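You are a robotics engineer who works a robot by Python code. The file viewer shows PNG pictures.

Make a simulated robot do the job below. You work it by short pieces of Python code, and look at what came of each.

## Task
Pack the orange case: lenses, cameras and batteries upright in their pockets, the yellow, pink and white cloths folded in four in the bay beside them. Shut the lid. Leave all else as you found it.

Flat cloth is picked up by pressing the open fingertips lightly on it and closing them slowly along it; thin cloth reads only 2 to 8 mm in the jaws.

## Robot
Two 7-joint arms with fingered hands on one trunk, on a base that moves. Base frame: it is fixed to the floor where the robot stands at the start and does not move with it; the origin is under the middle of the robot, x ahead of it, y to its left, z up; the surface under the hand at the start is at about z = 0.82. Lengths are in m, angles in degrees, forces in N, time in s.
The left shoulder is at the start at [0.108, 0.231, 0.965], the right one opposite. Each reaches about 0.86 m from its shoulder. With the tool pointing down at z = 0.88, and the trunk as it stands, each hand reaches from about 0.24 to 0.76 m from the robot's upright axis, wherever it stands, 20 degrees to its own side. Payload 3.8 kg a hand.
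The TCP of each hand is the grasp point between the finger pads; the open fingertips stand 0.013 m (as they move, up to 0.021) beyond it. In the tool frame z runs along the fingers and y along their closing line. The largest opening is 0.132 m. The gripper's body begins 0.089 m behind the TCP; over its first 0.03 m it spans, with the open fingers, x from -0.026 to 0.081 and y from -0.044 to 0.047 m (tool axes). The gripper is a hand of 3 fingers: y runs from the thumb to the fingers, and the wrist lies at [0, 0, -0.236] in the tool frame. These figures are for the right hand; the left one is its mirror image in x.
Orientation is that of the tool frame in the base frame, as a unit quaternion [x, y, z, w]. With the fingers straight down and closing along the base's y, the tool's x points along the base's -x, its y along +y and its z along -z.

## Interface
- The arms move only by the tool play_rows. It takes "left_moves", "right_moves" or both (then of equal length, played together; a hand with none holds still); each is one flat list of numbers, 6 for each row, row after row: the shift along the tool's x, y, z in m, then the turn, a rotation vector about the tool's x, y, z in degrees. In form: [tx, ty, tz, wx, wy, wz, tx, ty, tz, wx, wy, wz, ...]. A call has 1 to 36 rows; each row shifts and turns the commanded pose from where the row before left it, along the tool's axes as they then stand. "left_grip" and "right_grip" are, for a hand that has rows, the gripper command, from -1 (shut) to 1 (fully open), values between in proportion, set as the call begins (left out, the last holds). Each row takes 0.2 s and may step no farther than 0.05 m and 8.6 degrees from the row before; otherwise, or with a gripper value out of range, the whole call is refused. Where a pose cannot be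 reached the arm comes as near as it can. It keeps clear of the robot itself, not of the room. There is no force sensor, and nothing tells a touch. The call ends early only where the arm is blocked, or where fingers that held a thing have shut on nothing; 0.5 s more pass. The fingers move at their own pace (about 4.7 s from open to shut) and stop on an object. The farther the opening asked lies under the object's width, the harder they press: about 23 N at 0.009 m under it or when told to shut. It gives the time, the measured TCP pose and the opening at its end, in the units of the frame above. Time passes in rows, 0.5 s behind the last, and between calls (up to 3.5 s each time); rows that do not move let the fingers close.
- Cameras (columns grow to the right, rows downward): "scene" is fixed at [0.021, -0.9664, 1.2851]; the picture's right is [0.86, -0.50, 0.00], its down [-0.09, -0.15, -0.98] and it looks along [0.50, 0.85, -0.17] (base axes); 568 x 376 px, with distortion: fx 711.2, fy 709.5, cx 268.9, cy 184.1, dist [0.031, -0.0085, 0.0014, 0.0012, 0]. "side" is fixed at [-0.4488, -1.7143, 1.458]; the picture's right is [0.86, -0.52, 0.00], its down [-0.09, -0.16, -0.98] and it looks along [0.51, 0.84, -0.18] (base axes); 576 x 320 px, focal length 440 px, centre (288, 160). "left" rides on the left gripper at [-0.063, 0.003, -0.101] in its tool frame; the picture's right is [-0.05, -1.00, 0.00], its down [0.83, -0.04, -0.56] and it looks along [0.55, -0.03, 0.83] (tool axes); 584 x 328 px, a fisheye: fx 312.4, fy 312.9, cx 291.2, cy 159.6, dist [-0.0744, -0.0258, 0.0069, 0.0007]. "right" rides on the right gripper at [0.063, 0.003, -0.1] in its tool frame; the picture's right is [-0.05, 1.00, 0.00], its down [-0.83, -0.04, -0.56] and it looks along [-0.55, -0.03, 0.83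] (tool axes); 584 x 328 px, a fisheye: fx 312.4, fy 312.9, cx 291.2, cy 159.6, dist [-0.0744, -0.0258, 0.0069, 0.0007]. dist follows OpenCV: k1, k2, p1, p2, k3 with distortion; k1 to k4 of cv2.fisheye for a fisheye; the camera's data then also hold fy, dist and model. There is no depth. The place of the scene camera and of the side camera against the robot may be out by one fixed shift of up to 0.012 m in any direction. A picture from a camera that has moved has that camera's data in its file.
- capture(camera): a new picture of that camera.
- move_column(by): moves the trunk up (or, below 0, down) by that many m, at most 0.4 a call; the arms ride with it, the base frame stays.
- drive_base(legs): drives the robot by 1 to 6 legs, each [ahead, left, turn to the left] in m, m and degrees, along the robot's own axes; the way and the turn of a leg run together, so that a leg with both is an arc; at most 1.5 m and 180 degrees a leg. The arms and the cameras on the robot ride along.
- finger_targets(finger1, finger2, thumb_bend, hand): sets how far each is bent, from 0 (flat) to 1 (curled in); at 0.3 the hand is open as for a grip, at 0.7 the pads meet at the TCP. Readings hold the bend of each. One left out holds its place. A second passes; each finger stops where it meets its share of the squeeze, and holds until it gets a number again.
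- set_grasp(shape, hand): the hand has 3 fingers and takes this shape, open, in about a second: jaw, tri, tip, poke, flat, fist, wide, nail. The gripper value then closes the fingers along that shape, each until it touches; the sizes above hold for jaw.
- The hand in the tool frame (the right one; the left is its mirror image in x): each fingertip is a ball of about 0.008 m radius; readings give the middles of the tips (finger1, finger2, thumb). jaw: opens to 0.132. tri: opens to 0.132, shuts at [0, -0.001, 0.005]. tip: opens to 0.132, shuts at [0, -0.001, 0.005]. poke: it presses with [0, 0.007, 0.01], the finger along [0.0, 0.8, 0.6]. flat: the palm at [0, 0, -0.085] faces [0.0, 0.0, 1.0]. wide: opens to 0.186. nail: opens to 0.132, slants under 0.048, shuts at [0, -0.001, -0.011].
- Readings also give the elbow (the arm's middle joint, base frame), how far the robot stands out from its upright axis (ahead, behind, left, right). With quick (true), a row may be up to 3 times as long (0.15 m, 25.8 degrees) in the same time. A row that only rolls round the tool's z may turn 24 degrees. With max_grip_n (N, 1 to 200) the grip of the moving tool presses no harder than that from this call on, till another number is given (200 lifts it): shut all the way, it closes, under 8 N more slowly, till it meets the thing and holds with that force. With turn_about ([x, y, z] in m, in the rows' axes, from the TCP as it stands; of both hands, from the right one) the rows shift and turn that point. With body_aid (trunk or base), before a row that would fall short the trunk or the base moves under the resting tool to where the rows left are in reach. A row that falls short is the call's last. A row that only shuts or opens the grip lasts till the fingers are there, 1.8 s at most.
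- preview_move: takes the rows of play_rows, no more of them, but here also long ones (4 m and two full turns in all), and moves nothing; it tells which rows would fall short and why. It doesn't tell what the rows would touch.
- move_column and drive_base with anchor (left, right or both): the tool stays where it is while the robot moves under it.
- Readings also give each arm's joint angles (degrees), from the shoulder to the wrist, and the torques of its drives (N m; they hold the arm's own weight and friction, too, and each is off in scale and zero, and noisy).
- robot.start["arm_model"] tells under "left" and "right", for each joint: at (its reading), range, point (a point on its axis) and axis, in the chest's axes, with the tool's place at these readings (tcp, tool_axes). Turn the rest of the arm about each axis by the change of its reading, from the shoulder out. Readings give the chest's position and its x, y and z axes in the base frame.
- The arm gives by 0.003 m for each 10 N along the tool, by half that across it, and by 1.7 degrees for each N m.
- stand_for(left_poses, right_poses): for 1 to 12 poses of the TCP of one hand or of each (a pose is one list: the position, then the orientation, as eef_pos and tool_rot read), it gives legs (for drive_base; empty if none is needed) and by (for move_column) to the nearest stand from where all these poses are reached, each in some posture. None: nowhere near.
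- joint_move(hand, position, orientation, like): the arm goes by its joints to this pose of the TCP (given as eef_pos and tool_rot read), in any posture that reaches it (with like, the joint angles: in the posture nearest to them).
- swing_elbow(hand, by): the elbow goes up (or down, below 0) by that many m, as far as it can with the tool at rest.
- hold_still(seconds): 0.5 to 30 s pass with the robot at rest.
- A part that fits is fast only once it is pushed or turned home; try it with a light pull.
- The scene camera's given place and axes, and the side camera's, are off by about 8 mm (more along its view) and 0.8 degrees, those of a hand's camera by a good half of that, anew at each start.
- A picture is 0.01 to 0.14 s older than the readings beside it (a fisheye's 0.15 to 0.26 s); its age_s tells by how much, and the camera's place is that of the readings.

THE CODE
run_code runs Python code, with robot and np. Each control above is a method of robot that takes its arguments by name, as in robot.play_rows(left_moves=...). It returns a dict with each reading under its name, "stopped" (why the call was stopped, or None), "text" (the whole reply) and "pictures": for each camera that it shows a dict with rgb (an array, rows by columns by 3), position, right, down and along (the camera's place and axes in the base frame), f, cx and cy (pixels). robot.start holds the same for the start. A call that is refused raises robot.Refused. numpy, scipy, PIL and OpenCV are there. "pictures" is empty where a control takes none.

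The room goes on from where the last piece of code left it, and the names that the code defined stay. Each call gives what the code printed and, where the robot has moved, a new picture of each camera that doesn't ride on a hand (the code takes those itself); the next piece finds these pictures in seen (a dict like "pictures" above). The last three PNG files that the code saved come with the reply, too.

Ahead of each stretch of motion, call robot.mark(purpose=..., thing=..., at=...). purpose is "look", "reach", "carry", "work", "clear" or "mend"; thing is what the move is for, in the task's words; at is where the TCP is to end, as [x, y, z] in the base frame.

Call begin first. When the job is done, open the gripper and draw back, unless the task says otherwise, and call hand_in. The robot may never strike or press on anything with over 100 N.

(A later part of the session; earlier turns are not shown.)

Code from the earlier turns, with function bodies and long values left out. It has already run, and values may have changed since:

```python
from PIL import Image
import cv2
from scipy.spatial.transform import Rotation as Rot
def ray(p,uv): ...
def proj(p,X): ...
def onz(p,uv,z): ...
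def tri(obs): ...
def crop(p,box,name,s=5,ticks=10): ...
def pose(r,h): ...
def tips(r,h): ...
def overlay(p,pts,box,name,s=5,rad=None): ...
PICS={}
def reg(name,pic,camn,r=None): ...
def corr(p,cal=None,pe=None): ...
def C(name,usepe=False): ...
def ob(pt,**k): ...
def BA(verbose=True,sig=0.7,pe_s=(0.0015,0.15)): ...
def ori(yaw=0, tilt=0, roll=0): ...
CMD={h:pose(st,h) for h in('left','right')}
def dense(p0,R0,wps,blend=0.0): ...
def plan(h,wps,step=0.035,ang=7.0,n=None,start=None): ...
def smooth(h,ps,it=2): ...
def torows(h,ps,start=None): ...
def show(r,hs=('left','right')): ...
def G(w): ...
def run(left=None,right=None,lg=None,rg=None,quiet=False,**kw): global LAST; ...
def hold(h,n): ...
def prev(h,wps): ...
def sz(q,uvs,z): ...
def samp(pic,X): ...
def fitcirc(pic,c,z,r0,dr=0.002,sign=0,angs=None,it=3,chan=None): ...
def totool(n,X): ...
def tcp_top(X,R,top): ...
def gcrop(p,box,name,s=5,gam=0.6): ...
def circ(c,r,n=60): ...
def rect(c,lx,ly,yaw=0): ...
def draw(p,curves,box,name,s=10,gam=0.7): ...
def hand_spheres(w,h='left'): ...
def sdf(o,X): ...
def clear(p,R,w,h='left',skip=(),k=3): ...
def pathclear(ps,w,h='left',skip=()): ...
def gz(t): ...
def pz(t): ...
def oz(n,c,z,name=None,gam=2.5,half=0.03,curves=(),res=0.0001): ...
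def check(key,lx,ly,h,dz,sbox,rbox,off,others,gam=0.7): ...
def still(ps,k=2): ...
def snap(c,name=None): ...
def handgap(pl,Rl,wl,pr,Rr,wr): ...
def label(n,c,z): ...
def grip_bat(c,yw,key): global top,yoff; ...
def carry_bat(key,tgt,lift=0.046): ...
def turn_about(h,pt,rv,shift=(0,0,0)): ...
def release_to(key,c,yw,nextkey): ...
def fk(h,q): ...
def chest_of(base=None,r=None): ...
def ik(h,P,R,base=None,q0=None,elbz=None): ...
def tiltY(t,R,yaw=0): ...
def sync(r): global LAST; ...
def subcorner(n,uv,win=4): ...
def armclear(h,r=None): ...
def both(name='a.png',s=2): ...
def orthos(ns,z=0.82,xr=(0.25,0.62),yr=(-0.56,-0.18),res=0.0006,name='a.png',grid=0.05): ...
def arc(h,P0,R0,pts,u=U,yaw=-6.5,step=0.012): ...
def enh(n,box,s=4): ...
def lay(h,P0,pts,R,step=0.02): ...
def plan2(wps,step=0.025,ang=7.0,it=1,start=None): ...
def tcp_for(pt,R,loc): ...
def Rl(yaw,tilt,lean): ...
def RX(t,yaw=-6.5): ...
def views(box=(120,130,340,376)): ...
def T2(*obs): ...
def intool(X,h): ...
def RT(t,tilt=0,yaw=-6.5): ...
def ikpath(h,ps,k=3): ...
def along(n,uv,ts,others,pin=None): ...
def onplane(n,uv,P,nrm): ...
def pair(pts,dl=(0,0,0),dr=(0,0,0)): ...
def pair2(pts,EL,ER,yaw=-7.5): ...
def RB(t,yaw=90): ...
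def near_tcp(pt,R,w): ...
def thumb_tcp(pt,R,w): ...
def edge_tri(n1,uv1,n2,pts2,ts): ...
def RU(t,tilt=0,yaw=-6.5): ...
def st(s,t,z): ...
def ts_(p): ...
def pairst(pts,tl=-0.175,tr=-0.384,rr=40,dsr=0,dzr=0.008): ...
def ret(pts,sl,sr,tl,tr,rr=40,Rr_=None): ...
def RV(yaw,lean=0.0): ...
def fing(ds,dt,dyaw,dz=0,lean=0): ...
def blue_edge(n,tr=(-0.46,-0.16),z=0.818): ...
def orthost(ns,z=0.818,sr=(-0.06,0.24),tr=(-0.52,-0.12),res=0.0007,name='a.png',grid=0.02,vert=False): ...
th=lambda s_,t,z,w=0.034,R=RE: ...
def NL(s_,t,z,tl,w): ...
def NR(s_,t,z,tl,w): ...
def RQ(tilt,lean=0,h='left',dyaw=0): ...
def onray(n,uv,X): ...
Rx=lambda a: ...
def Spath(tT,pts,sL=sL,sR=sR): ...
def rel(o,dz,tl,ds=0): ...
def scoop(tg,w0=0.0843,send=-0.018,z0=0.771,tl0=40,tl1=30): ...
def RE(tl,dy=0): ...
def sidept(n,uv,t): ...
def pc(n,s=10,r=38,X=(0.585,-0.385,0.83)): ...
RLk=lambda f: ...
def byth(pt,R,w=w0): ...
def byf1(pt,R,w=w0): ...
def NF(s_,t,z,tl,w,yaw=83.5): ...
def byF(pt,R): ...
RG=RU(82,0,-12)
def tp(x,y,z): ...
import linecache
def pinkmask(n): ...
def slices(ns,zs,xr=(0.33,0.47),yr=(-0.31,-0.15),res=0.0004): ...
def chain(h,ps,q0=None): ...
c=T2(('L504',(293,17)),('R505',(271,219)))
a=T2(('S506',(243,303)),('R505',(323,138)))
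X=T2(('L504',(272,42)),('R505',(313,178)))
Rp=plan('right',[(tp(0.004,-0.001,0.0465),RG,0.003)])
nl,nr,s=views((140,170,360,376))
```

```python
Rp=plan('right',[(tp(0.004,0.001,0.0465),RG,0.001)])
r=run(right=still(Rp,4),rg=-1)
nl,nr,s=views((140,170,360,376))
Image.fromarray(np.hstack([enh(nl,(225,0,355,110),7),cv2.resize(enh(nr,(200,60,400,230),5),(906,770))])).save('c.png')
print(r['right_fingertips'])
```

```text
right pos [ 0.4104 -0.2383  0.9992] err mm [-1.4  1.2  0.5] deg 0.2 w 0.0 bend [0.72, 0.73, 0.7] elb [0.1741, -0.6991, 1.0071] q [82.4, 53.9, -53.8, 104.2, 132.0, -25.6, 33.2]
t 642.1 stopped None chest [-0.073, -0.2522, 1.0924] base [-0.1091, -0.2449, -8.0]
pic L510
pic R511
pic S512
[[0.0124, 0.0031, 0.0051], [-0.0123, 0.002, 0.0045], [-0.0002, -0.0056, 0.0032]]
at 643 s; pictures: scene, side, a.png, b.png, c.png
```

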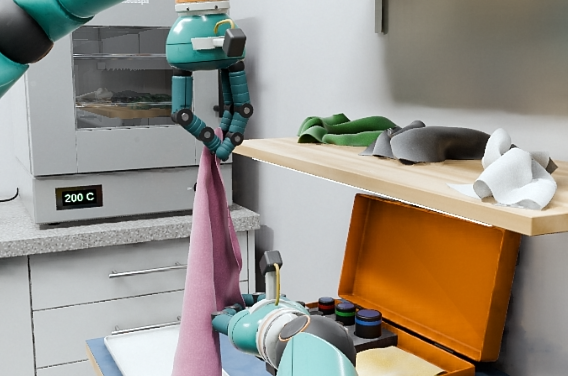

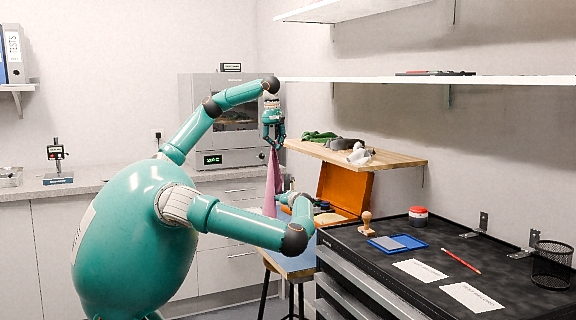

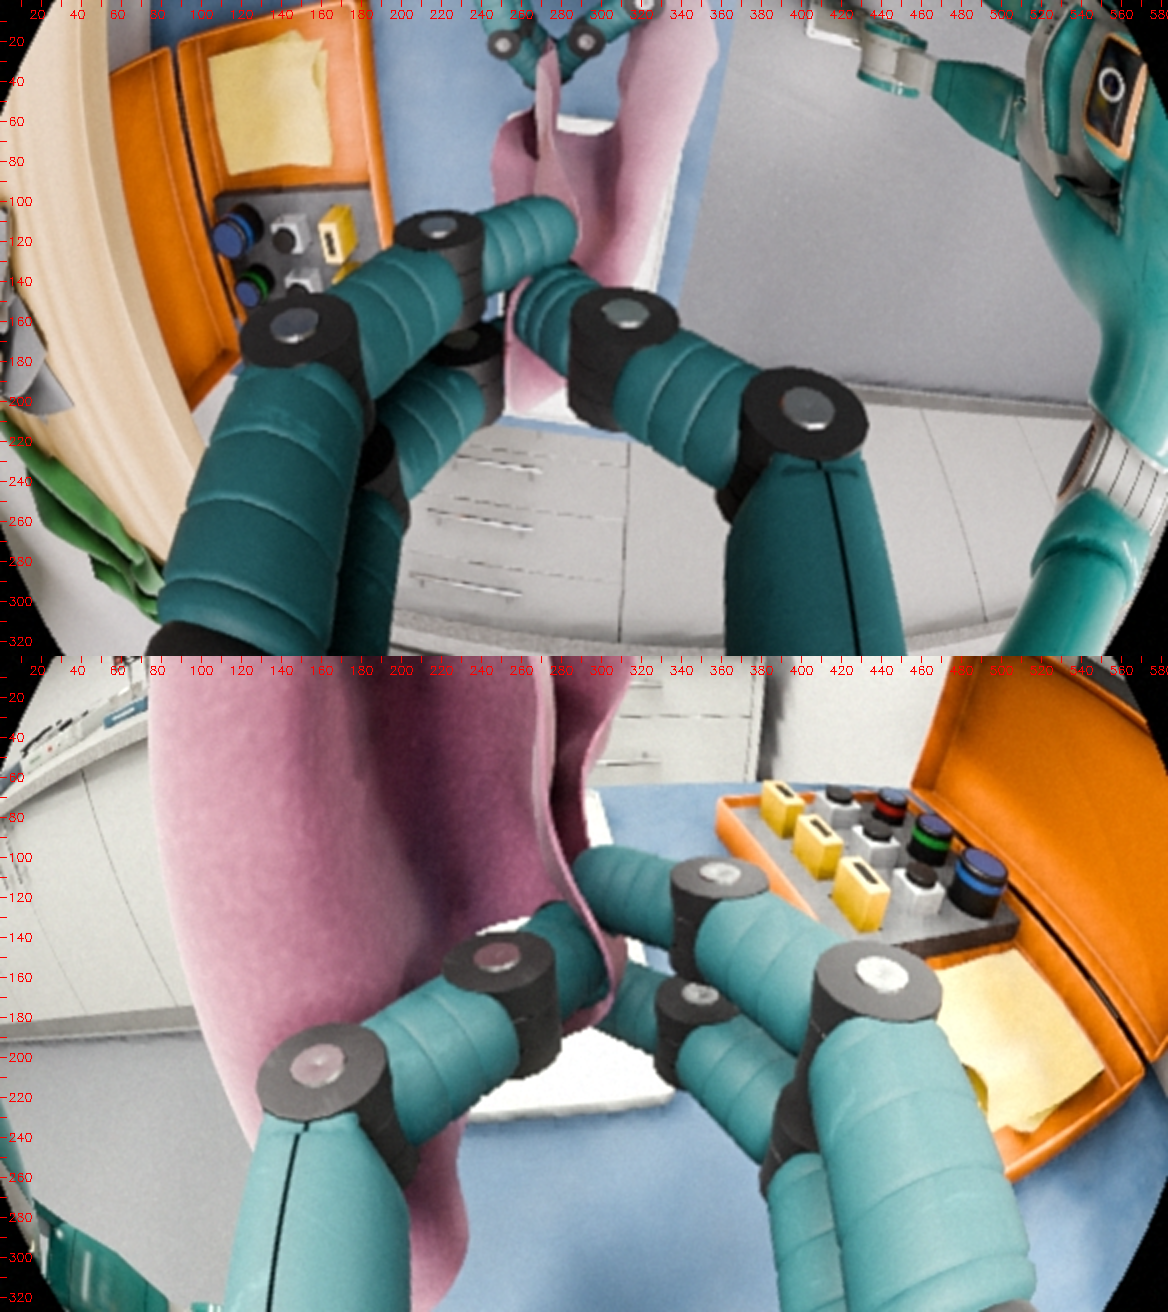

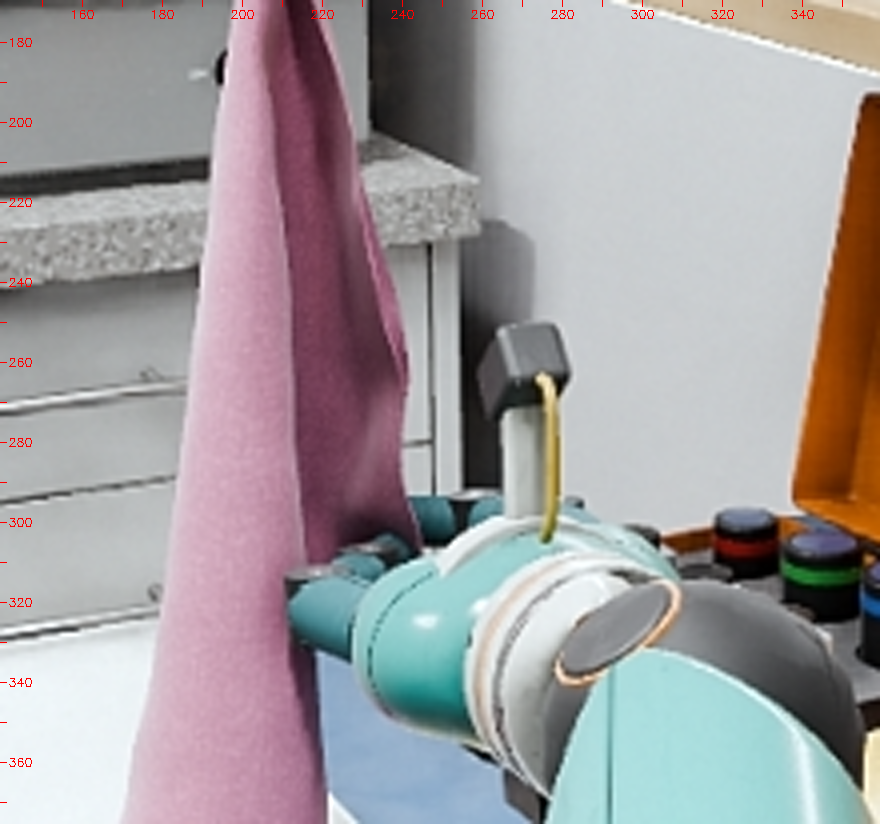

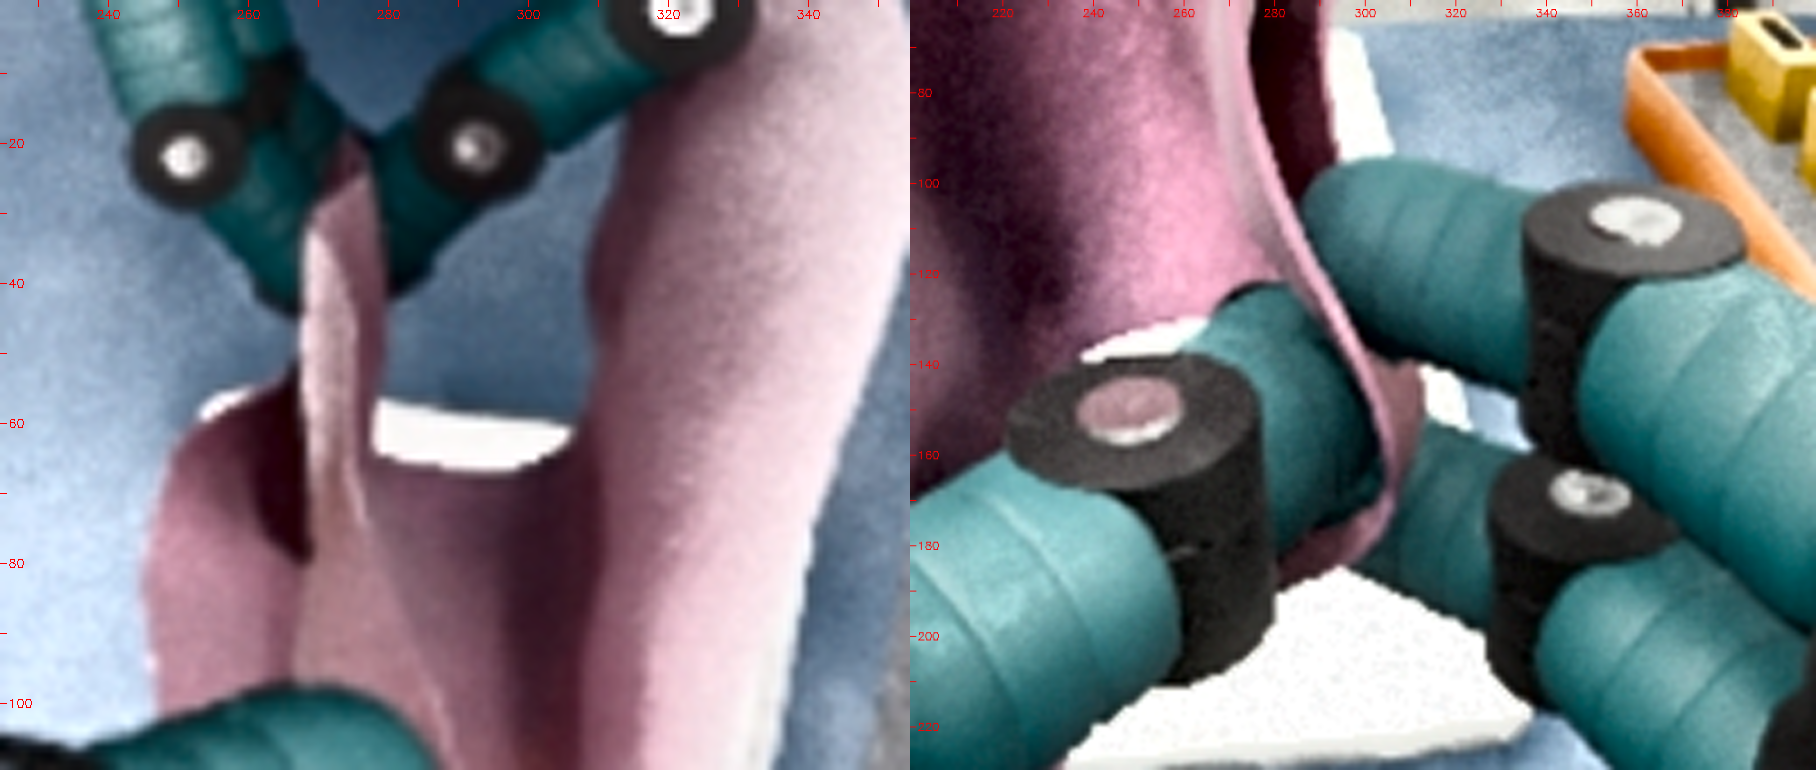

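```python
print(ts_(CMD['left'][0]),ts_(CMD['right'][0]))
DL,LL,DR=143,12,-8
def RL_(tl): return RQ(tl,LL,'left',DL)
def RR_(tl): return RQ(tl,9,'right',DR)
wps=[(st(.045,-.20,1.175),tiltY(8,ori(284),-6.5),st(.152,-.268,1.058),RU(56,6,-6)),
     (st(0.003,-.275,1.135),tiltY(11,ori(302),-6.5),st(.167,-.335,1.08),tiltY(10,Rot.from_euler('x',26,degrees=True)*ori(-60),-6.5)),
     (st(-.02,-.375,1.085),RL_(0),st(.172,-.375,1.088),RR_(0))]
Lp,Rp=plan2(wps,step=0.03,ang=7.8)
print(len(Lp))
print('gap',[round(handgap(*a,0,*b,0),3) for a,b in zip(Lp,Rp)])
print('dist',[round(float(np.linalg.norm(a[0]-b[0])),3) for a,b in zip(Lp,Rp)])
print(pathclear(Lp,0,'left'),pathclear(Rp,0,'right'))
for x in ikpath('left',Lp): print(x)
for x in ikpath('right',Rp): print(x)
pv=robot.preview_move(left_moves=torows('left',Lp),right_moves=torows('right',Rp)); print(pv['text'][:600])
def Spath2(tT,pts,sL,sR): return [(st(sL,tT+o,z),RL_(tl),st(sR,tT+o,z+0.002),RR_(tl)) for o,z,tl in pts]
F=Spath2(-0.345,[(-0.022,1.06,1),(0,1.035,4),(0.07,0.982,12),(0.138,0.935,20),(0.125,.918,22),(0.098,.90,24),(0.07,.877,27),(0.048,.855,30),(0.04,.843,30)],-0.028,0.165)
print([round(handgap(f[0],f[1],0,f[2],f[3],0),3) for f in F])
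q=ikpath('left',Lp)[-1][1]
chain('left',[(f[0],f[1]) for f in F],q0=q)
print(pathclear([(f[0],f[1]) for f in F],0,'left'),pathclear([(f[2],f[3]) for f in F],0,'right'))
```

```text
[ 0.0835 -0.1864  1.195 ] [ 0.106  -0.1913  0.9987]
18
gap [0.098, 0.094, 0.098, 0.102, 0.096, 0.087, 0.079, 0.072, 0.066, 0.061, 0.056, 0.053, 0.05, 0.048, 0.047, 0.047, 0.047, 0.048]
dist [0.183, 0.173, 0.17, 0.171, 0.172, 0.171, 0.172, 0.174, 0.176, 0.179, 0.182, 0.182, 0.181, 0.182, 0.183, 0.185, 0.188, 0.192]
[('shelf', 161.4), ('upper', 179.5), ('chest', 203.0), ('table', 254.6)] [('shelf', 51.0), ('chest', 94.9), ('upper', 128.9), ('stamp', 144.7)]
(2, [161, 54, -97, 86, 128, -97, 80], 0.0, [0.217, 0.03, 1.347])
(5, [163, 54, -98, 93, 129, -91, 95], 0.0, [0.211, 0.026, 1.354])
(8, [165, 50, -99, 96, 129, -86, 108], 0.0, [0.206, 0.005, 1.362])
(11, [166, 45, -100, 97, 130, -82, 120], 0.0, [0.201, -0.025, 1.368])
(14, [166, 37, -101, 95, 130, -78, 129], 0.0, [0.198, -0.065, 1.368])
(17, [166, 30, -102, 91, 131, -75, 138], 0.0, [0.191, -0.108, 1.363])
(2, [99, 61, -57, 94, 128, -49, 41], 0.0, [0.185, -0.705, 1.096])
(5, [110, 60, -60, 85, 124, -67, 33], 0.0, [0.195, -0.688, 1.143])
(8, [117, 58, -63, 80, 118, -79, 21], 0.0, [0.2, -0.672, 1.174])
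(11, [123, 56, -66, 78, 112, -88, 7], 0.0, [0.204, -0.655, 1.197])
(14, [128, 53, -69, 73, 107, -97, -12], 0.0, [0.211, -0.631, 1.214])
(17, [131, 51, -73, 75, 100, -101, -29], 0.0, [0.212, -0.619, 1.228])
every row is in reach
left fingertips at the last pose, as now bent (base frame): [[0.277, -0.412, 1.081], [0.258, -0.398, 1.078], [0.266, -0.405, 1.086]]
right fingertips at the last pose, as now bent (base frame): [[0.445, -0.423, 1.083], [0.467, -0.431, 1.086], [0.455, -0.433, 1.085]]
[0.049, 0.048, 0.045, 0.042, 0.041, 0.04, 0.039, 0.038, 0.038]
   [-0.028 -0.367  1.06 ] [166, 30, -103, 96, 130, -72, 141] 0.0 [ 0.193 -0.107  1.362]
   [-0.028 -0.345  1.035] [166, 30, -105, 100, 128, -71, 143] 0.0 [ 0.197 -0.104  1.359]
   [-0.028 -0.275  0.982] [164, 33, -112, 111, 123, -68, 147] 0.0 [ 0.208 -0.09   1.355]
   [-0.028 -0.207  0.935] [162, 33, -119, 119, 118, -67, 151] 0.0 [ 0.219 -0.086  1.345]
   [-0.028 -0.22   0.918] [160, 28, -119, 116, 118, -67, 152] 0.0 [ 0.223 -0.114  1.333]
   [-0.028 -0.247  0.9  ] [158, 21, -118, 110, 119, -69, 153] 0.0 [ 0.223 -0.15   1.314]
   [-0.028 -0.275  0.877] [155, 13, -118, 102, 121, -71, 153] 0.0 [ 0.222 -0.19   1.286]
   [-0.028 -0.297  0.855] [152, 6, -118, 94, 122, -74, 152] 0.0 [ 0.216 -0.222  1.258]
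   [-0.028 -0.305  0.843] [151, 4, -119, 91, 122, -74, 153] 0.0 [ 0.216 -0.23   1.246]
[('table', 20.9), ('chest', 126.2), ('tray', 137.0), ('shelf', 235.9)] [('table', 11.5), ('shelf', 59.1), ('chest', 86.4), ('wallF', 108.7)]
at 643 s; pictures: scene, side
```

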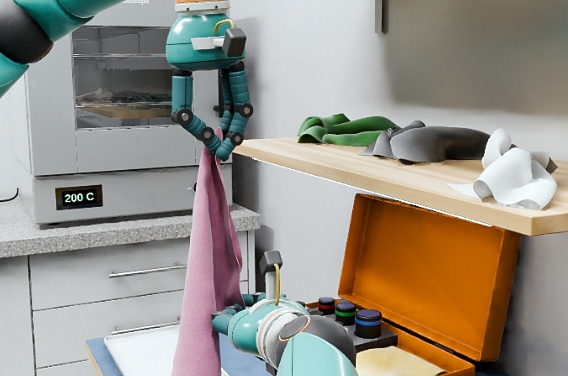

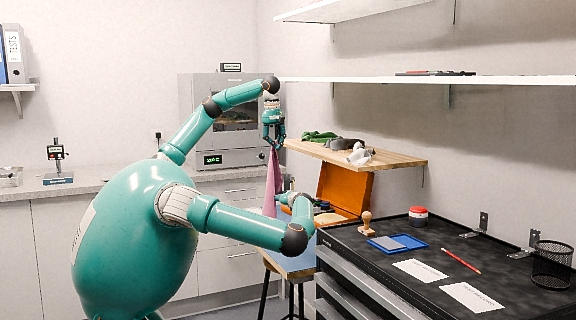

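```python
DL=152
wps=[(st(.045,-.20,1.175),tiltY(8,ori(286),-6.5),st(.152,-.268,1.058),RU(56,6,-6)),
     (st(0.003,-.275,1.135),tiltY(11,ori(306),-6.5),st(.167,-.335,1.08),tiltY(10,Rot.from_euler('x',26,degrees=True)*ori(-60),-6.5)),
     (st(-.02,-.375,1.085),RL_(0),st(.172,-.375,1.088),RR_(0))]
Lp,Rp=plan2(wps,step=0.03,ang=7.8)
g1=min(handgap(*a,0,*b,0) for a,b in zip(Lp,Rp))
F=Spath2(-0.345,[(0,1.035,4),(0.138,0.935,20),(0.04,.843,30)],-0.028,0.165)
g2=min(handgap(f[0],f[1],0,f[2],f[3],0) for f in F); print(g1,g2)
assert g1>0.025 and g2>0.025
robot.mark(purpose='work',thing='pink cloth: spread by two corners',at=list(map(float,wps[-1][2])))
r=run(left=still(Lp,3),right=still(Rp,3))
nl,nr,s=views((100,100,400,376))
```

```text
0.03865136347518376 0.029912071877822924
left pos [ 0.2653 -0.4076  1.0849] err mm [-0.5  0.1 -0.1] deg 0.5 w 0.0 bend [0.7, 0.71, 0.73] elb [0.2379, -0.1029, 1.32] q [154.3, 30.6, -85.6, 91.4, 118.0, -85.9, 155.3]
right pos [ 0.4538 -0.4286  1.0883] err mm [-2.7  0.8  0.3] deg 0.4 w 0.0 bend [0.71, 0.74, 0.7] elb [0.2119, -0.6201, 1.2261] q [130.4, 51.0, -71.5, 75.8, 99.6, -101.9, -28.2]
t 647.2 stopped None chest [-0.073, -0.2522, 1.0926] base [-0.1091, -0.2448, -8.0]
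pic L513
pic R514
pic S515
at 648 s; pictures: scene, side, a.png, b.png
```

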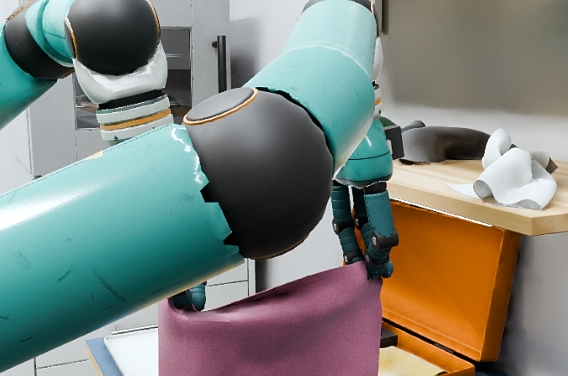

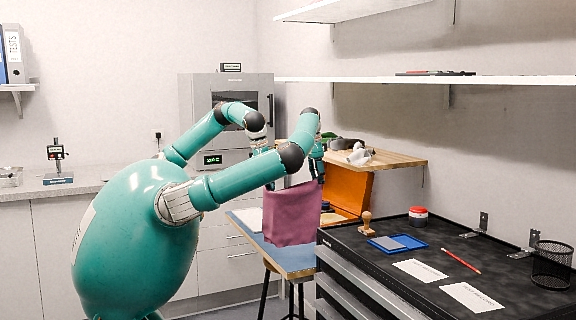

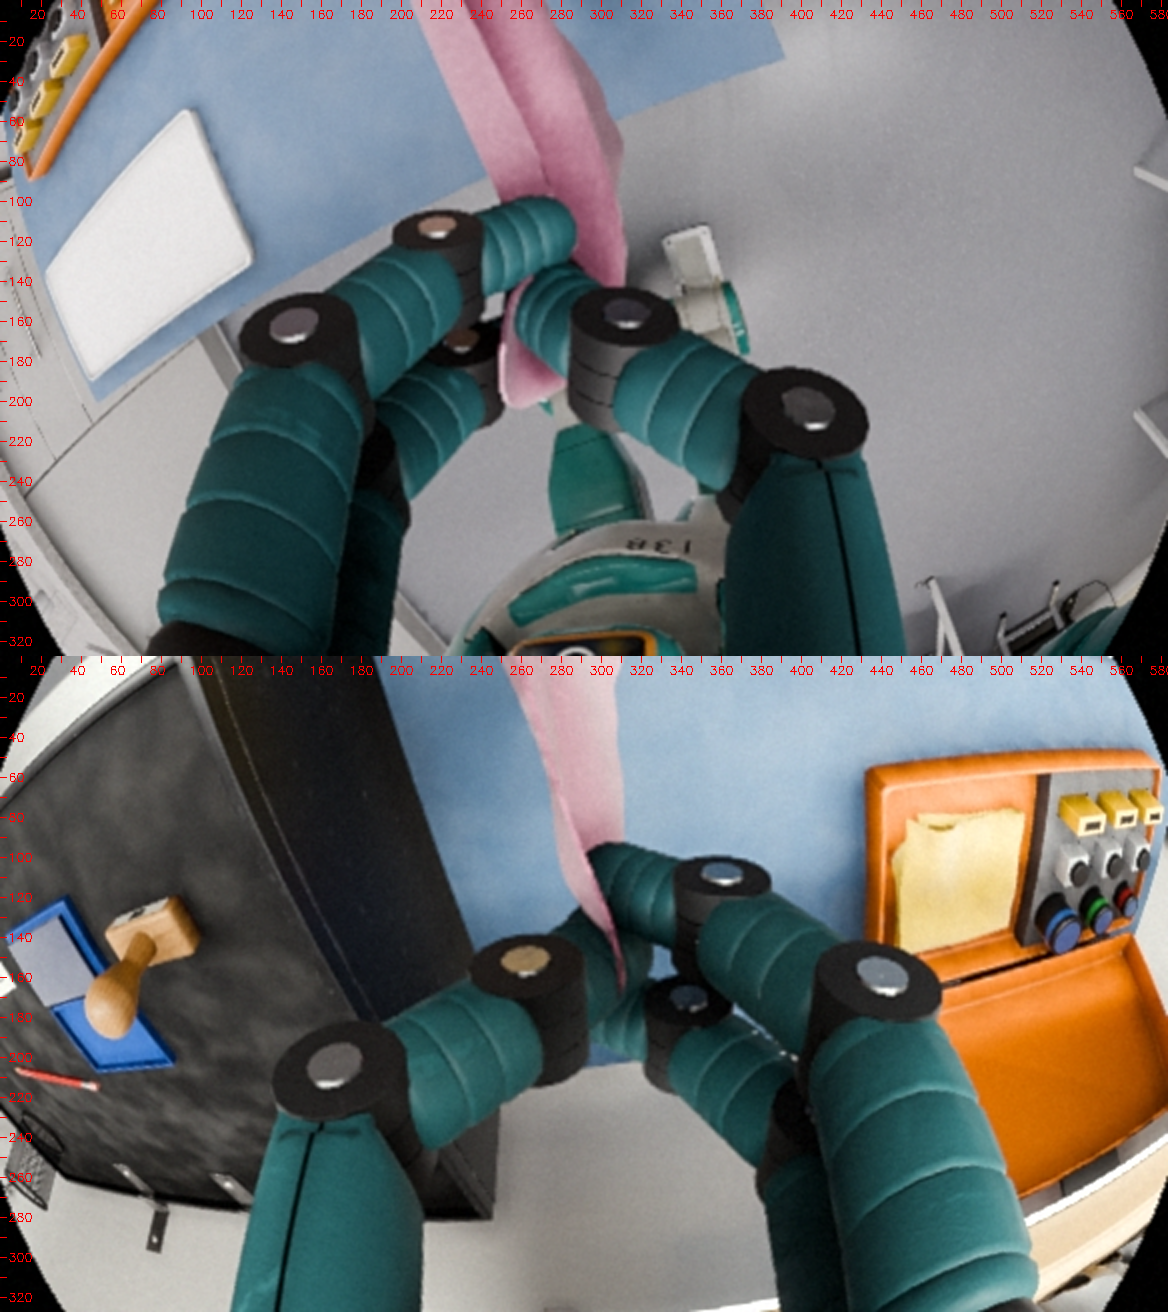

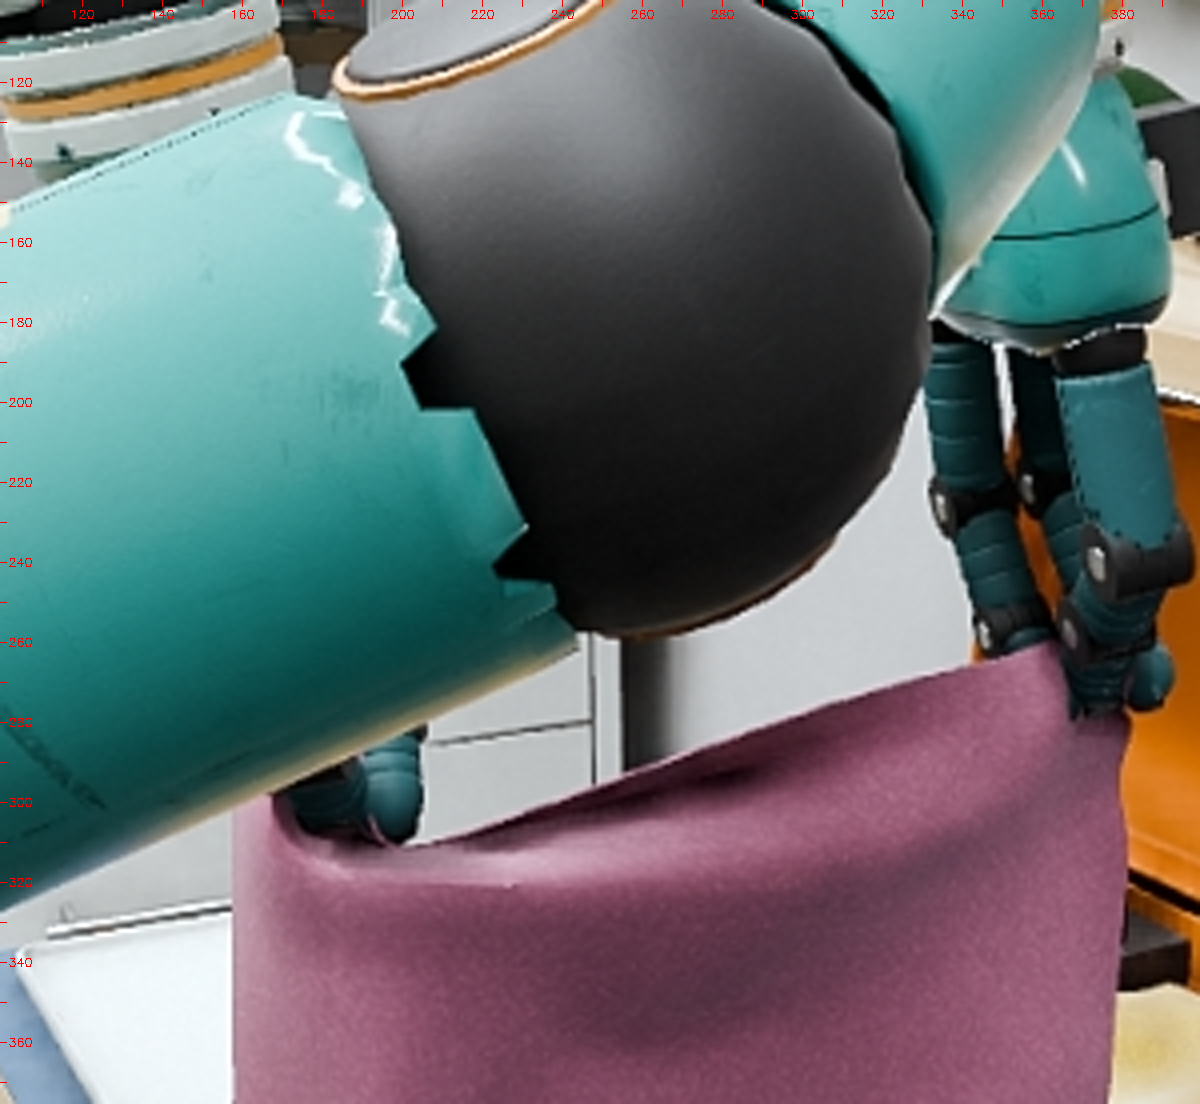

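```python
d=snap('side')
Image.fromarray(crop(PICS[d],(240,140,350,280),None,8)).save('a.png')
for t in (-0.375,):
    for uv in [(264.5,190),(264.5,236),(278,246),(300,244),(317,241),(322,184),(320,215)]:
        print(uv,sidept(d,uv,t))
for uv in [(157,300),(158,370),(382,278),(377,372),(200,311),(362,260)]: print('S',uv,sidept('S515',uv,-0.378))
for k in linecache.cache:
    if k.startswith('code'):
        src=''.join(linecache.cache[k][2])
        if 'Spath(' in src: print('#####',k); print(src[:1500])
```

```text
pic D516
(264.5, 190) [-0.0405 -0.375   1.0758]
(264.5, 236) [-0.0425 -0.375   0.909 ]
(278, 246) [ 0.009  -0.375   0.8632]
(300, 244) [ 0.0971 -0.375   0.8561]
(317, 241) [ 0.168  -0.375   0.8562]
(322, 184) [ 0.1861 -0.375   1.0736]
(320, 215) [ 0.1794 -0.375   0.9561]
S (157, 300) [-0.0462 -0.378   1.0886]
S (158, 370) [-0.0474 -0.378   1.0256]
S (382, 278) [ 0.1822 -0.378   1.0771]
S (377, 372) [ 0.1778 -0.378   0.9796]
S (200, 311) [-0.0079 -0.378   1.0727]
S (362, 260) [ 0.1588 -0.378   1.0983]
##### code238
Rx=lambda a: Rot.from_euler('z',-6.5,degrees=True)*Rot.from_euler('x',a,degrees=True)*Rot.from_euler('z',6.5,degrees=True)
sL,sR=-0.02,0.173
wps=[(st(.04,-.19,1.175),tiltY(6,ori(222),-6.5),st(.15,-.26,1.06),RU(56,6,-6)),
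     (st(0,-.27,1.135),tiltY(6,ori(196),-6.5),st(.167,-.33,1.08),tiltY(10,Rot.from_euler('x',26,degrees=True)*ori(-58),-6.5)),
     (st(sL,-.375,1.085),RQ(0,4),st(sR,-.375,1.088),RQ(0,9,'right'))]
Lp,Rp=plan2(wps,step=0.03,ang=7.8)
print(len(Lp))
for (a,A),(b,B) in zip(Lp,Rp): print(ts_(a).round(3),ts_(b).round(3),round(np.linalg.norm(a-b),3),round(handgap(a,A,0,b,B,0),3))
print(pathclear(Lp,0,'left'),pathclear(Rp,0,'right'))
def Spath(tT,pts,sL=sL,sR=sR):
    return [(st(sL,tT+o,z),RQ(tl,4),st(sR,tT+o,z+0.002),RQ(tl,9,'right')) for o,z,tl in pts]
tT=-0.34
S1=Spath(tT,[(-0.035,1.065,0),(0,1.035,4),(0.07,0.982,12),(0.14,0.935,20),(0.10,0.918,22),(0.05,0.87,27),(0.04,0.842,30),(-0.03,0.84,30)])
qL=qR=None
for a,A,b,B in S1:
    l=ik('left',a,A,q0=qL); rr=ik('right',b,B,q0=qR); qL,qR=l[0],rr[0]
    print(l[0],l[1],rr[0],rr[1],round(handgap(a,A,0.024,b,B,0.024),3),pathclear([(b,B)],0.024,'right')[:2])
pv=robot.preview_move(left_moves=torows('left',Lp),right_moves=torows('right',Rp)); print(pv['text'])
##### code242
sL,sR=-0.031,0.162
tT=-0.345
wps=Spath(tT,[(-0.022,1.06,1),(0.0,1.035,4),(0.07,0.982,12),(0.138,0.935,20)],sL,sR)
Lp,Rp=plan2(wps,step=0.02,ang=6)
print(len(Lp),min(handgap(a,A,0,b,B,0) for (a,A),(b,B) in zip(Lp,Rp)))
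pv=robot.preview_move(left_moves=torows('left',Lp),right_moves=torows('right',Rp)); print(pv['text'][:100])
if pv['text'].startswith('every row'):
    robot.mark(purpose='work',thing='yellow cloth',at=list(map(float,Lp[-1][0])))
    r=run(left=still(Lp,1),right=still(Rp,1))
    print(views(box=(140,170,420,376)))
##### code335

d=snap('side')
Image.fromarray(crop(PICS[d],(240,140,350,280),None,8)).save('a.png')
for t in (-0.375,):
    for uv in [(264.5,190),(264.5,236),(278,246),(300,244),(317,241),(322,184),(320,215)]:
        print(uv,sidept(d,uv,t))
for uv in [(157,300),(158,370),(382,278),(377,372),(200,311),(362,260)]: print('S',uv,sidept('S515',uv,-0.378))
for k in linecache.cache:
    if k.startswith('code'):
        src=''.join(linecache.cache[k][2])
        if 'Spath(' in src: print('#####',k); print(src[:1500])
at 649 s; pictures: a.png
```

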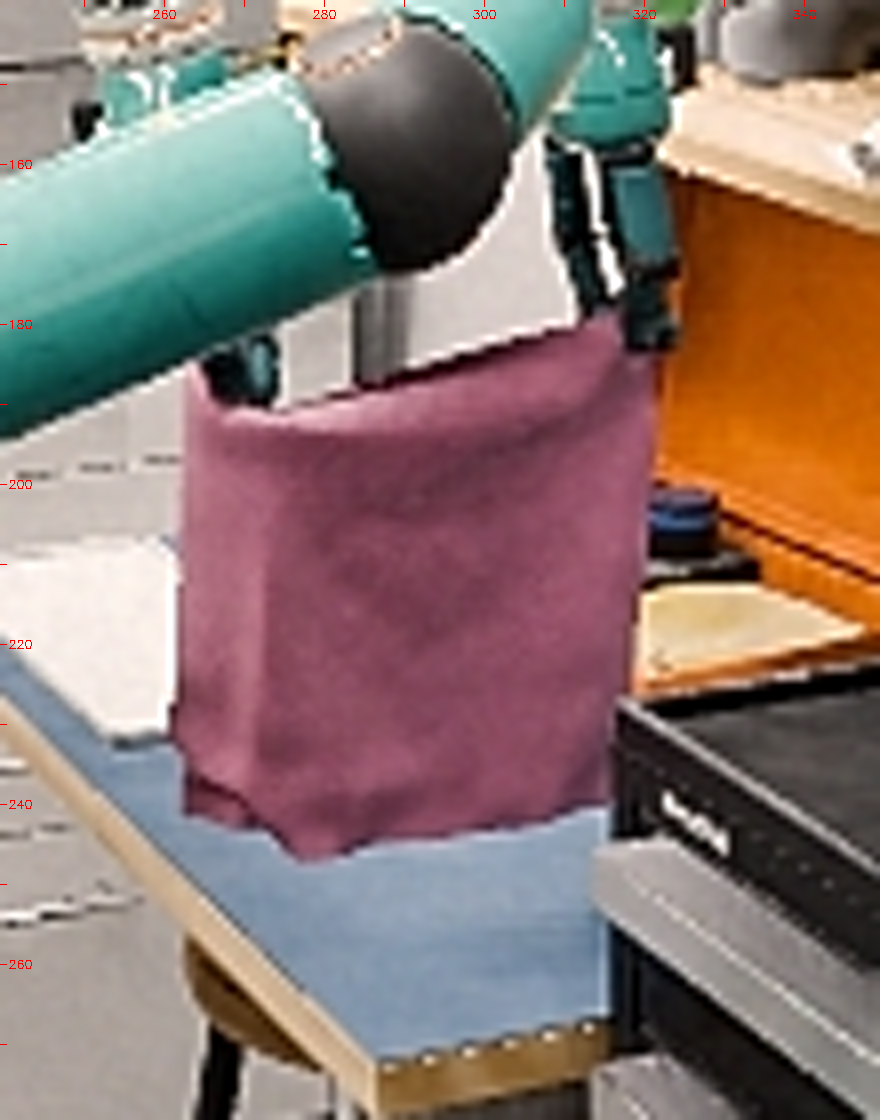

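```python
ims=[PICS[snap('side')]['rgb'].astype(float) for _ in range(6)]
q=dict(PICS[d]); q['rgb']=np.mean(ims,0); PICS['Davg']=q
Image.fromarray(enh('Davg',(250,205,305,255),16)).save('a.png')
Image.fromarray(enh('L513',(190,0,340,150),6)).save('b.png')
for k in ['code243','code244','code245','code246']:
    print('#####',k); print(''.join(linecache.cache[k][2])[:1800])
```

```text
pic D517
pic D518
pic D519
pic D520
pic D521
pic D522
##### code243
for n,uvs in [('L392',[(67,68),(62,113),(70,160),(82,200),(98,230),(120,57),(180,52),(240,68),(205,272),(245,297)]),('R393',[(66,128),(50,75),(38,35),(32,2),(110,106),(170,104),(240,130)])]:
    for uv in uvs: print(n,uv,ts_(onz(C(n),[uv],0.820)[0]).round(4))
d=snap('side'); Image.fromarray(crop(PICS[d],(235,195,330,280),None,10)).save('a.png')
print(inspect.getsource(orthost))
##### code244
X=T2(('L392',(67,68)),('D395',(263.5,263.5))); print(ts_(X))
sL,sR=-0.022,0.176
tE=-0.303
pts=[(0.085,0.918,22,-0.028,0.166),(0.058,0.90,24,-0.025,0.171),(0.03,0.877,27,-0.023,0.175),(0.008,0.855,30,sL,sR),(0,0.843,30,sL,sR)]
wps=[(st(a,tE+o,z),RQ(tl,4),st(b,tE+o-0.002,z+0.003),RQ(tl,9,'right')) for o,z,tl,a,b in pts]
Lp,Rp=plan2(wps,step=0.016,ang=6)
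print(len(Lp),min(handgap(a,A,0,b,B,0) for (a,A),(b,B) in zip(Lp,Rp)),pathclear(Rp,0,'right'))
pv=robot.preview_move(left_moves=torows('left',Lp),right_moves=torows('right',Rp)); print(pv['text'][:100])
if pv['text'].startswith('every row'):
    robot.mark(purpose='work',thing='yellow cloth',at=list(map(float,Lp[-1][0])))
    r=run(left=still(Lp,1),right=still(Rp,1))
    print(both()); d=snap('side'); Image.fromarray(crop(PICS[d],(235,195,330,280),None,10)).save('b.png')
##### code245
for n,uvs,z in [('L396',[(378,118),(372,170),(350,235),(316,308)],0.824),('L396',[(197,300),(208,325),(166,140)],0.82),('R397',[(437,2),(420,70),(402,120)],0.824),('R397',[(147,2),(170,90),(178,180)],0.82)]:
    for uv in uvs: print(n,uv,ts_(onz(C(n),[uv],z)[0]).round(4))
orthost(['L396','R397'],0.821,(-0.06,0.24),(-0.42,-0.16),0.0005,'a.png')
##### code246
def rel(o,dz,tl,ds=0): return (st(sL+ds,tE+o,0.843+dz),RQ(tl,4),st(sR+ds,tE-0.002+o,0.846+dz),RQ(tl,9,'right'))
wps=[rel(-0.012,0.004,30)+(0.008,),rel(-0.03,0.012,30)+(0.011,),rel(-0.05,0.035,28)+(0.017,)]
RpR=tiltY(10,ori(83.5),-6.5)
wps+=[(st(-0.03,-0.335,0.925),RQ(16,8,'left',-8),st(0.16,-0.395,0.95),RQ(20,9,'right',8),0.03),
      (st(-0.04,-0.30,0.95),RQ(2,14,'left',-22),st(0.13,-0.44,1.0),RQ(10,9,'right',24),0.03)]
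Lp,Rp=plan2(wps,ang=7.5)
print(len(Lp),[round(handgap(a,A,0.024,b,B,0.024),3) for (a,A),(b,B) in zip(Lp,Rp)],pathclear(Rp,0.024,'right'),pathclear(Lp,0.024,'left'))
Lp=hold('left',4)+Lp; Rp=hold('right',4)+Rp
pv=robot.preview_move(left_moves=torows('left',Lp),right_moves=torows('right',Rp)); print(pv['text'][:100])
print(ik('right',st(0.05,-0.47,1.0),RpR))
at 649 s; pictures: a.png, b.png
```

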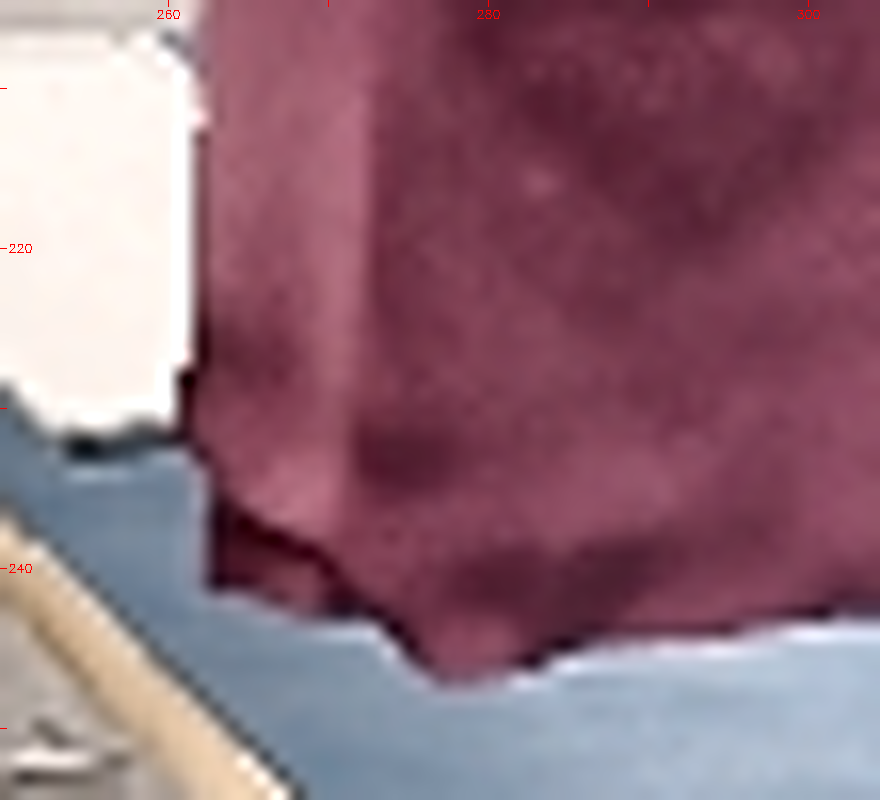

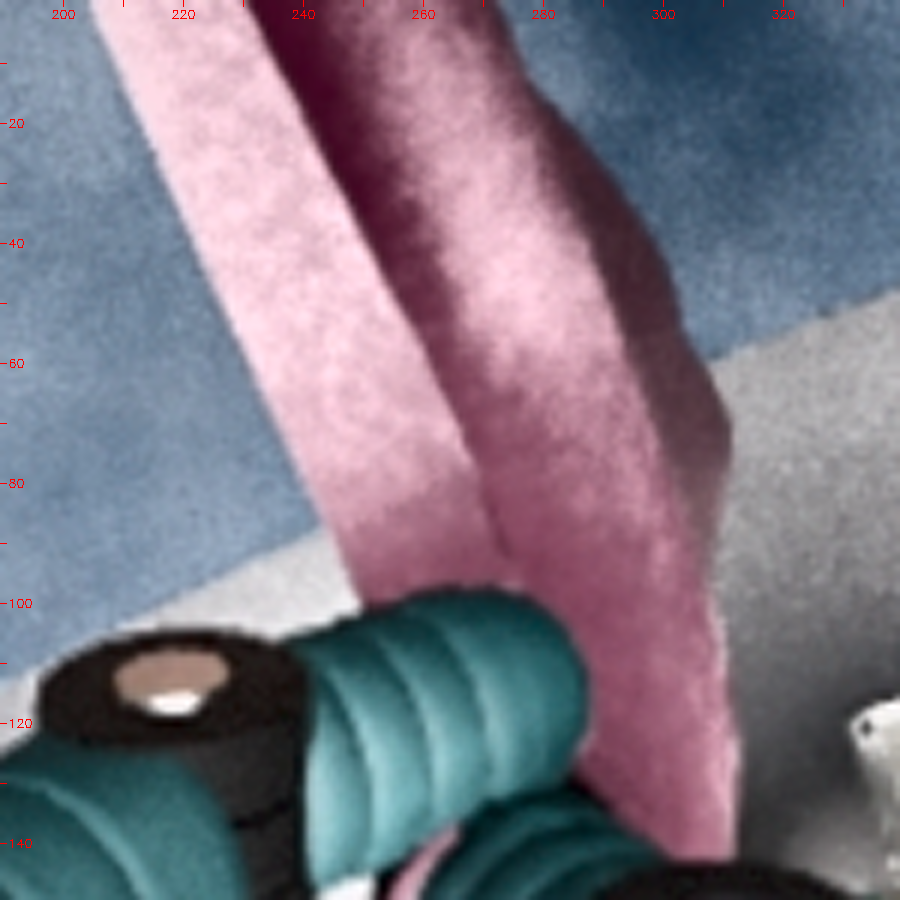

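```python
for n,uvs in [('L392',[(67,68),(62,113),(70,160),(82,200),(98,230),(120,57),(180,52),(240,68),(205,272),(245,297)]),('R393',[(66,128),(50,75),(38,35),(32,2),(110,106),(170,104),(240,130)])]:
    for uv in uvs: print(n,uv,ts_(onz(C(n),[uv],0.820)[0]).round(4))
ks=[k for k in PICS if k[0]=='D' and k[1:].isdigit() and 380<int(k[1:])<410]; print(ks)
ims=[crop(PICS[k],(235,150,345,280),None,5) for k in ks[:3]]
Image.fromarray(np.hstack(ims)).save('a.png')
Image.fromarray(np.vstack([crop(PICS[k],(0,0,584,328),None,2) for k in ('L392','R393')])).save('b.png')
Image.fromarray(np.vstack([crop(PICS[k],(0,0,584,328),None,2) for k in ('L396','R397')])).save('c.png')
```

```text
L392 (67, 68) [-0.0434 -0.3323  0.82  ]
L392 (62, 113) [-0.0089 -0.346   0.82  ]
L392 (70, 160) [ 0.0347 -0.3528  0.82  ]
L392 (82, 200) [ 0.0798 -0.3578  0.82  ]
L392 (98, 230) [ 0.1221 -0.3565  0.82  ]
L392 (120, 57) [-0.041  -0.2871  0.82  ]
L392 (180, 52) [-0.0367 -0.2432  0.82  ]
L392 (240, 68) [-0.0192 -0.2006  0.82  ]
L392 (205, 272) [ 0.2239 -0.2544  0.82  ]
L392 (245, 297) [ 0.3132 -0.2085  0.82  ]
R393 (66, 128) [ 0.1945 -0.3512  0.82  ]
R393 (50, 75) [ 0.1472 -0.3484  0.82  ]
R393 (38, 35) [ 0.1124 -0.3507  0.82  ]
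R393 (32, 2) [ 0.0837 -0.3521  0.82  ]
R393 (110, 106) [ 0.1891 -0.3064  0.82  ]
R393 (170, 104) [ 0.2013 -0.2609  0.82  ]
R393 (240, 130) [ 0.2392 -0.2115  0.82  ]
['D391', 'D395', 'D398', 'D401', 'D403', 'D405', 'D407', 'D409']
at 649 s; pictures: a.png, b.png, c.png
```

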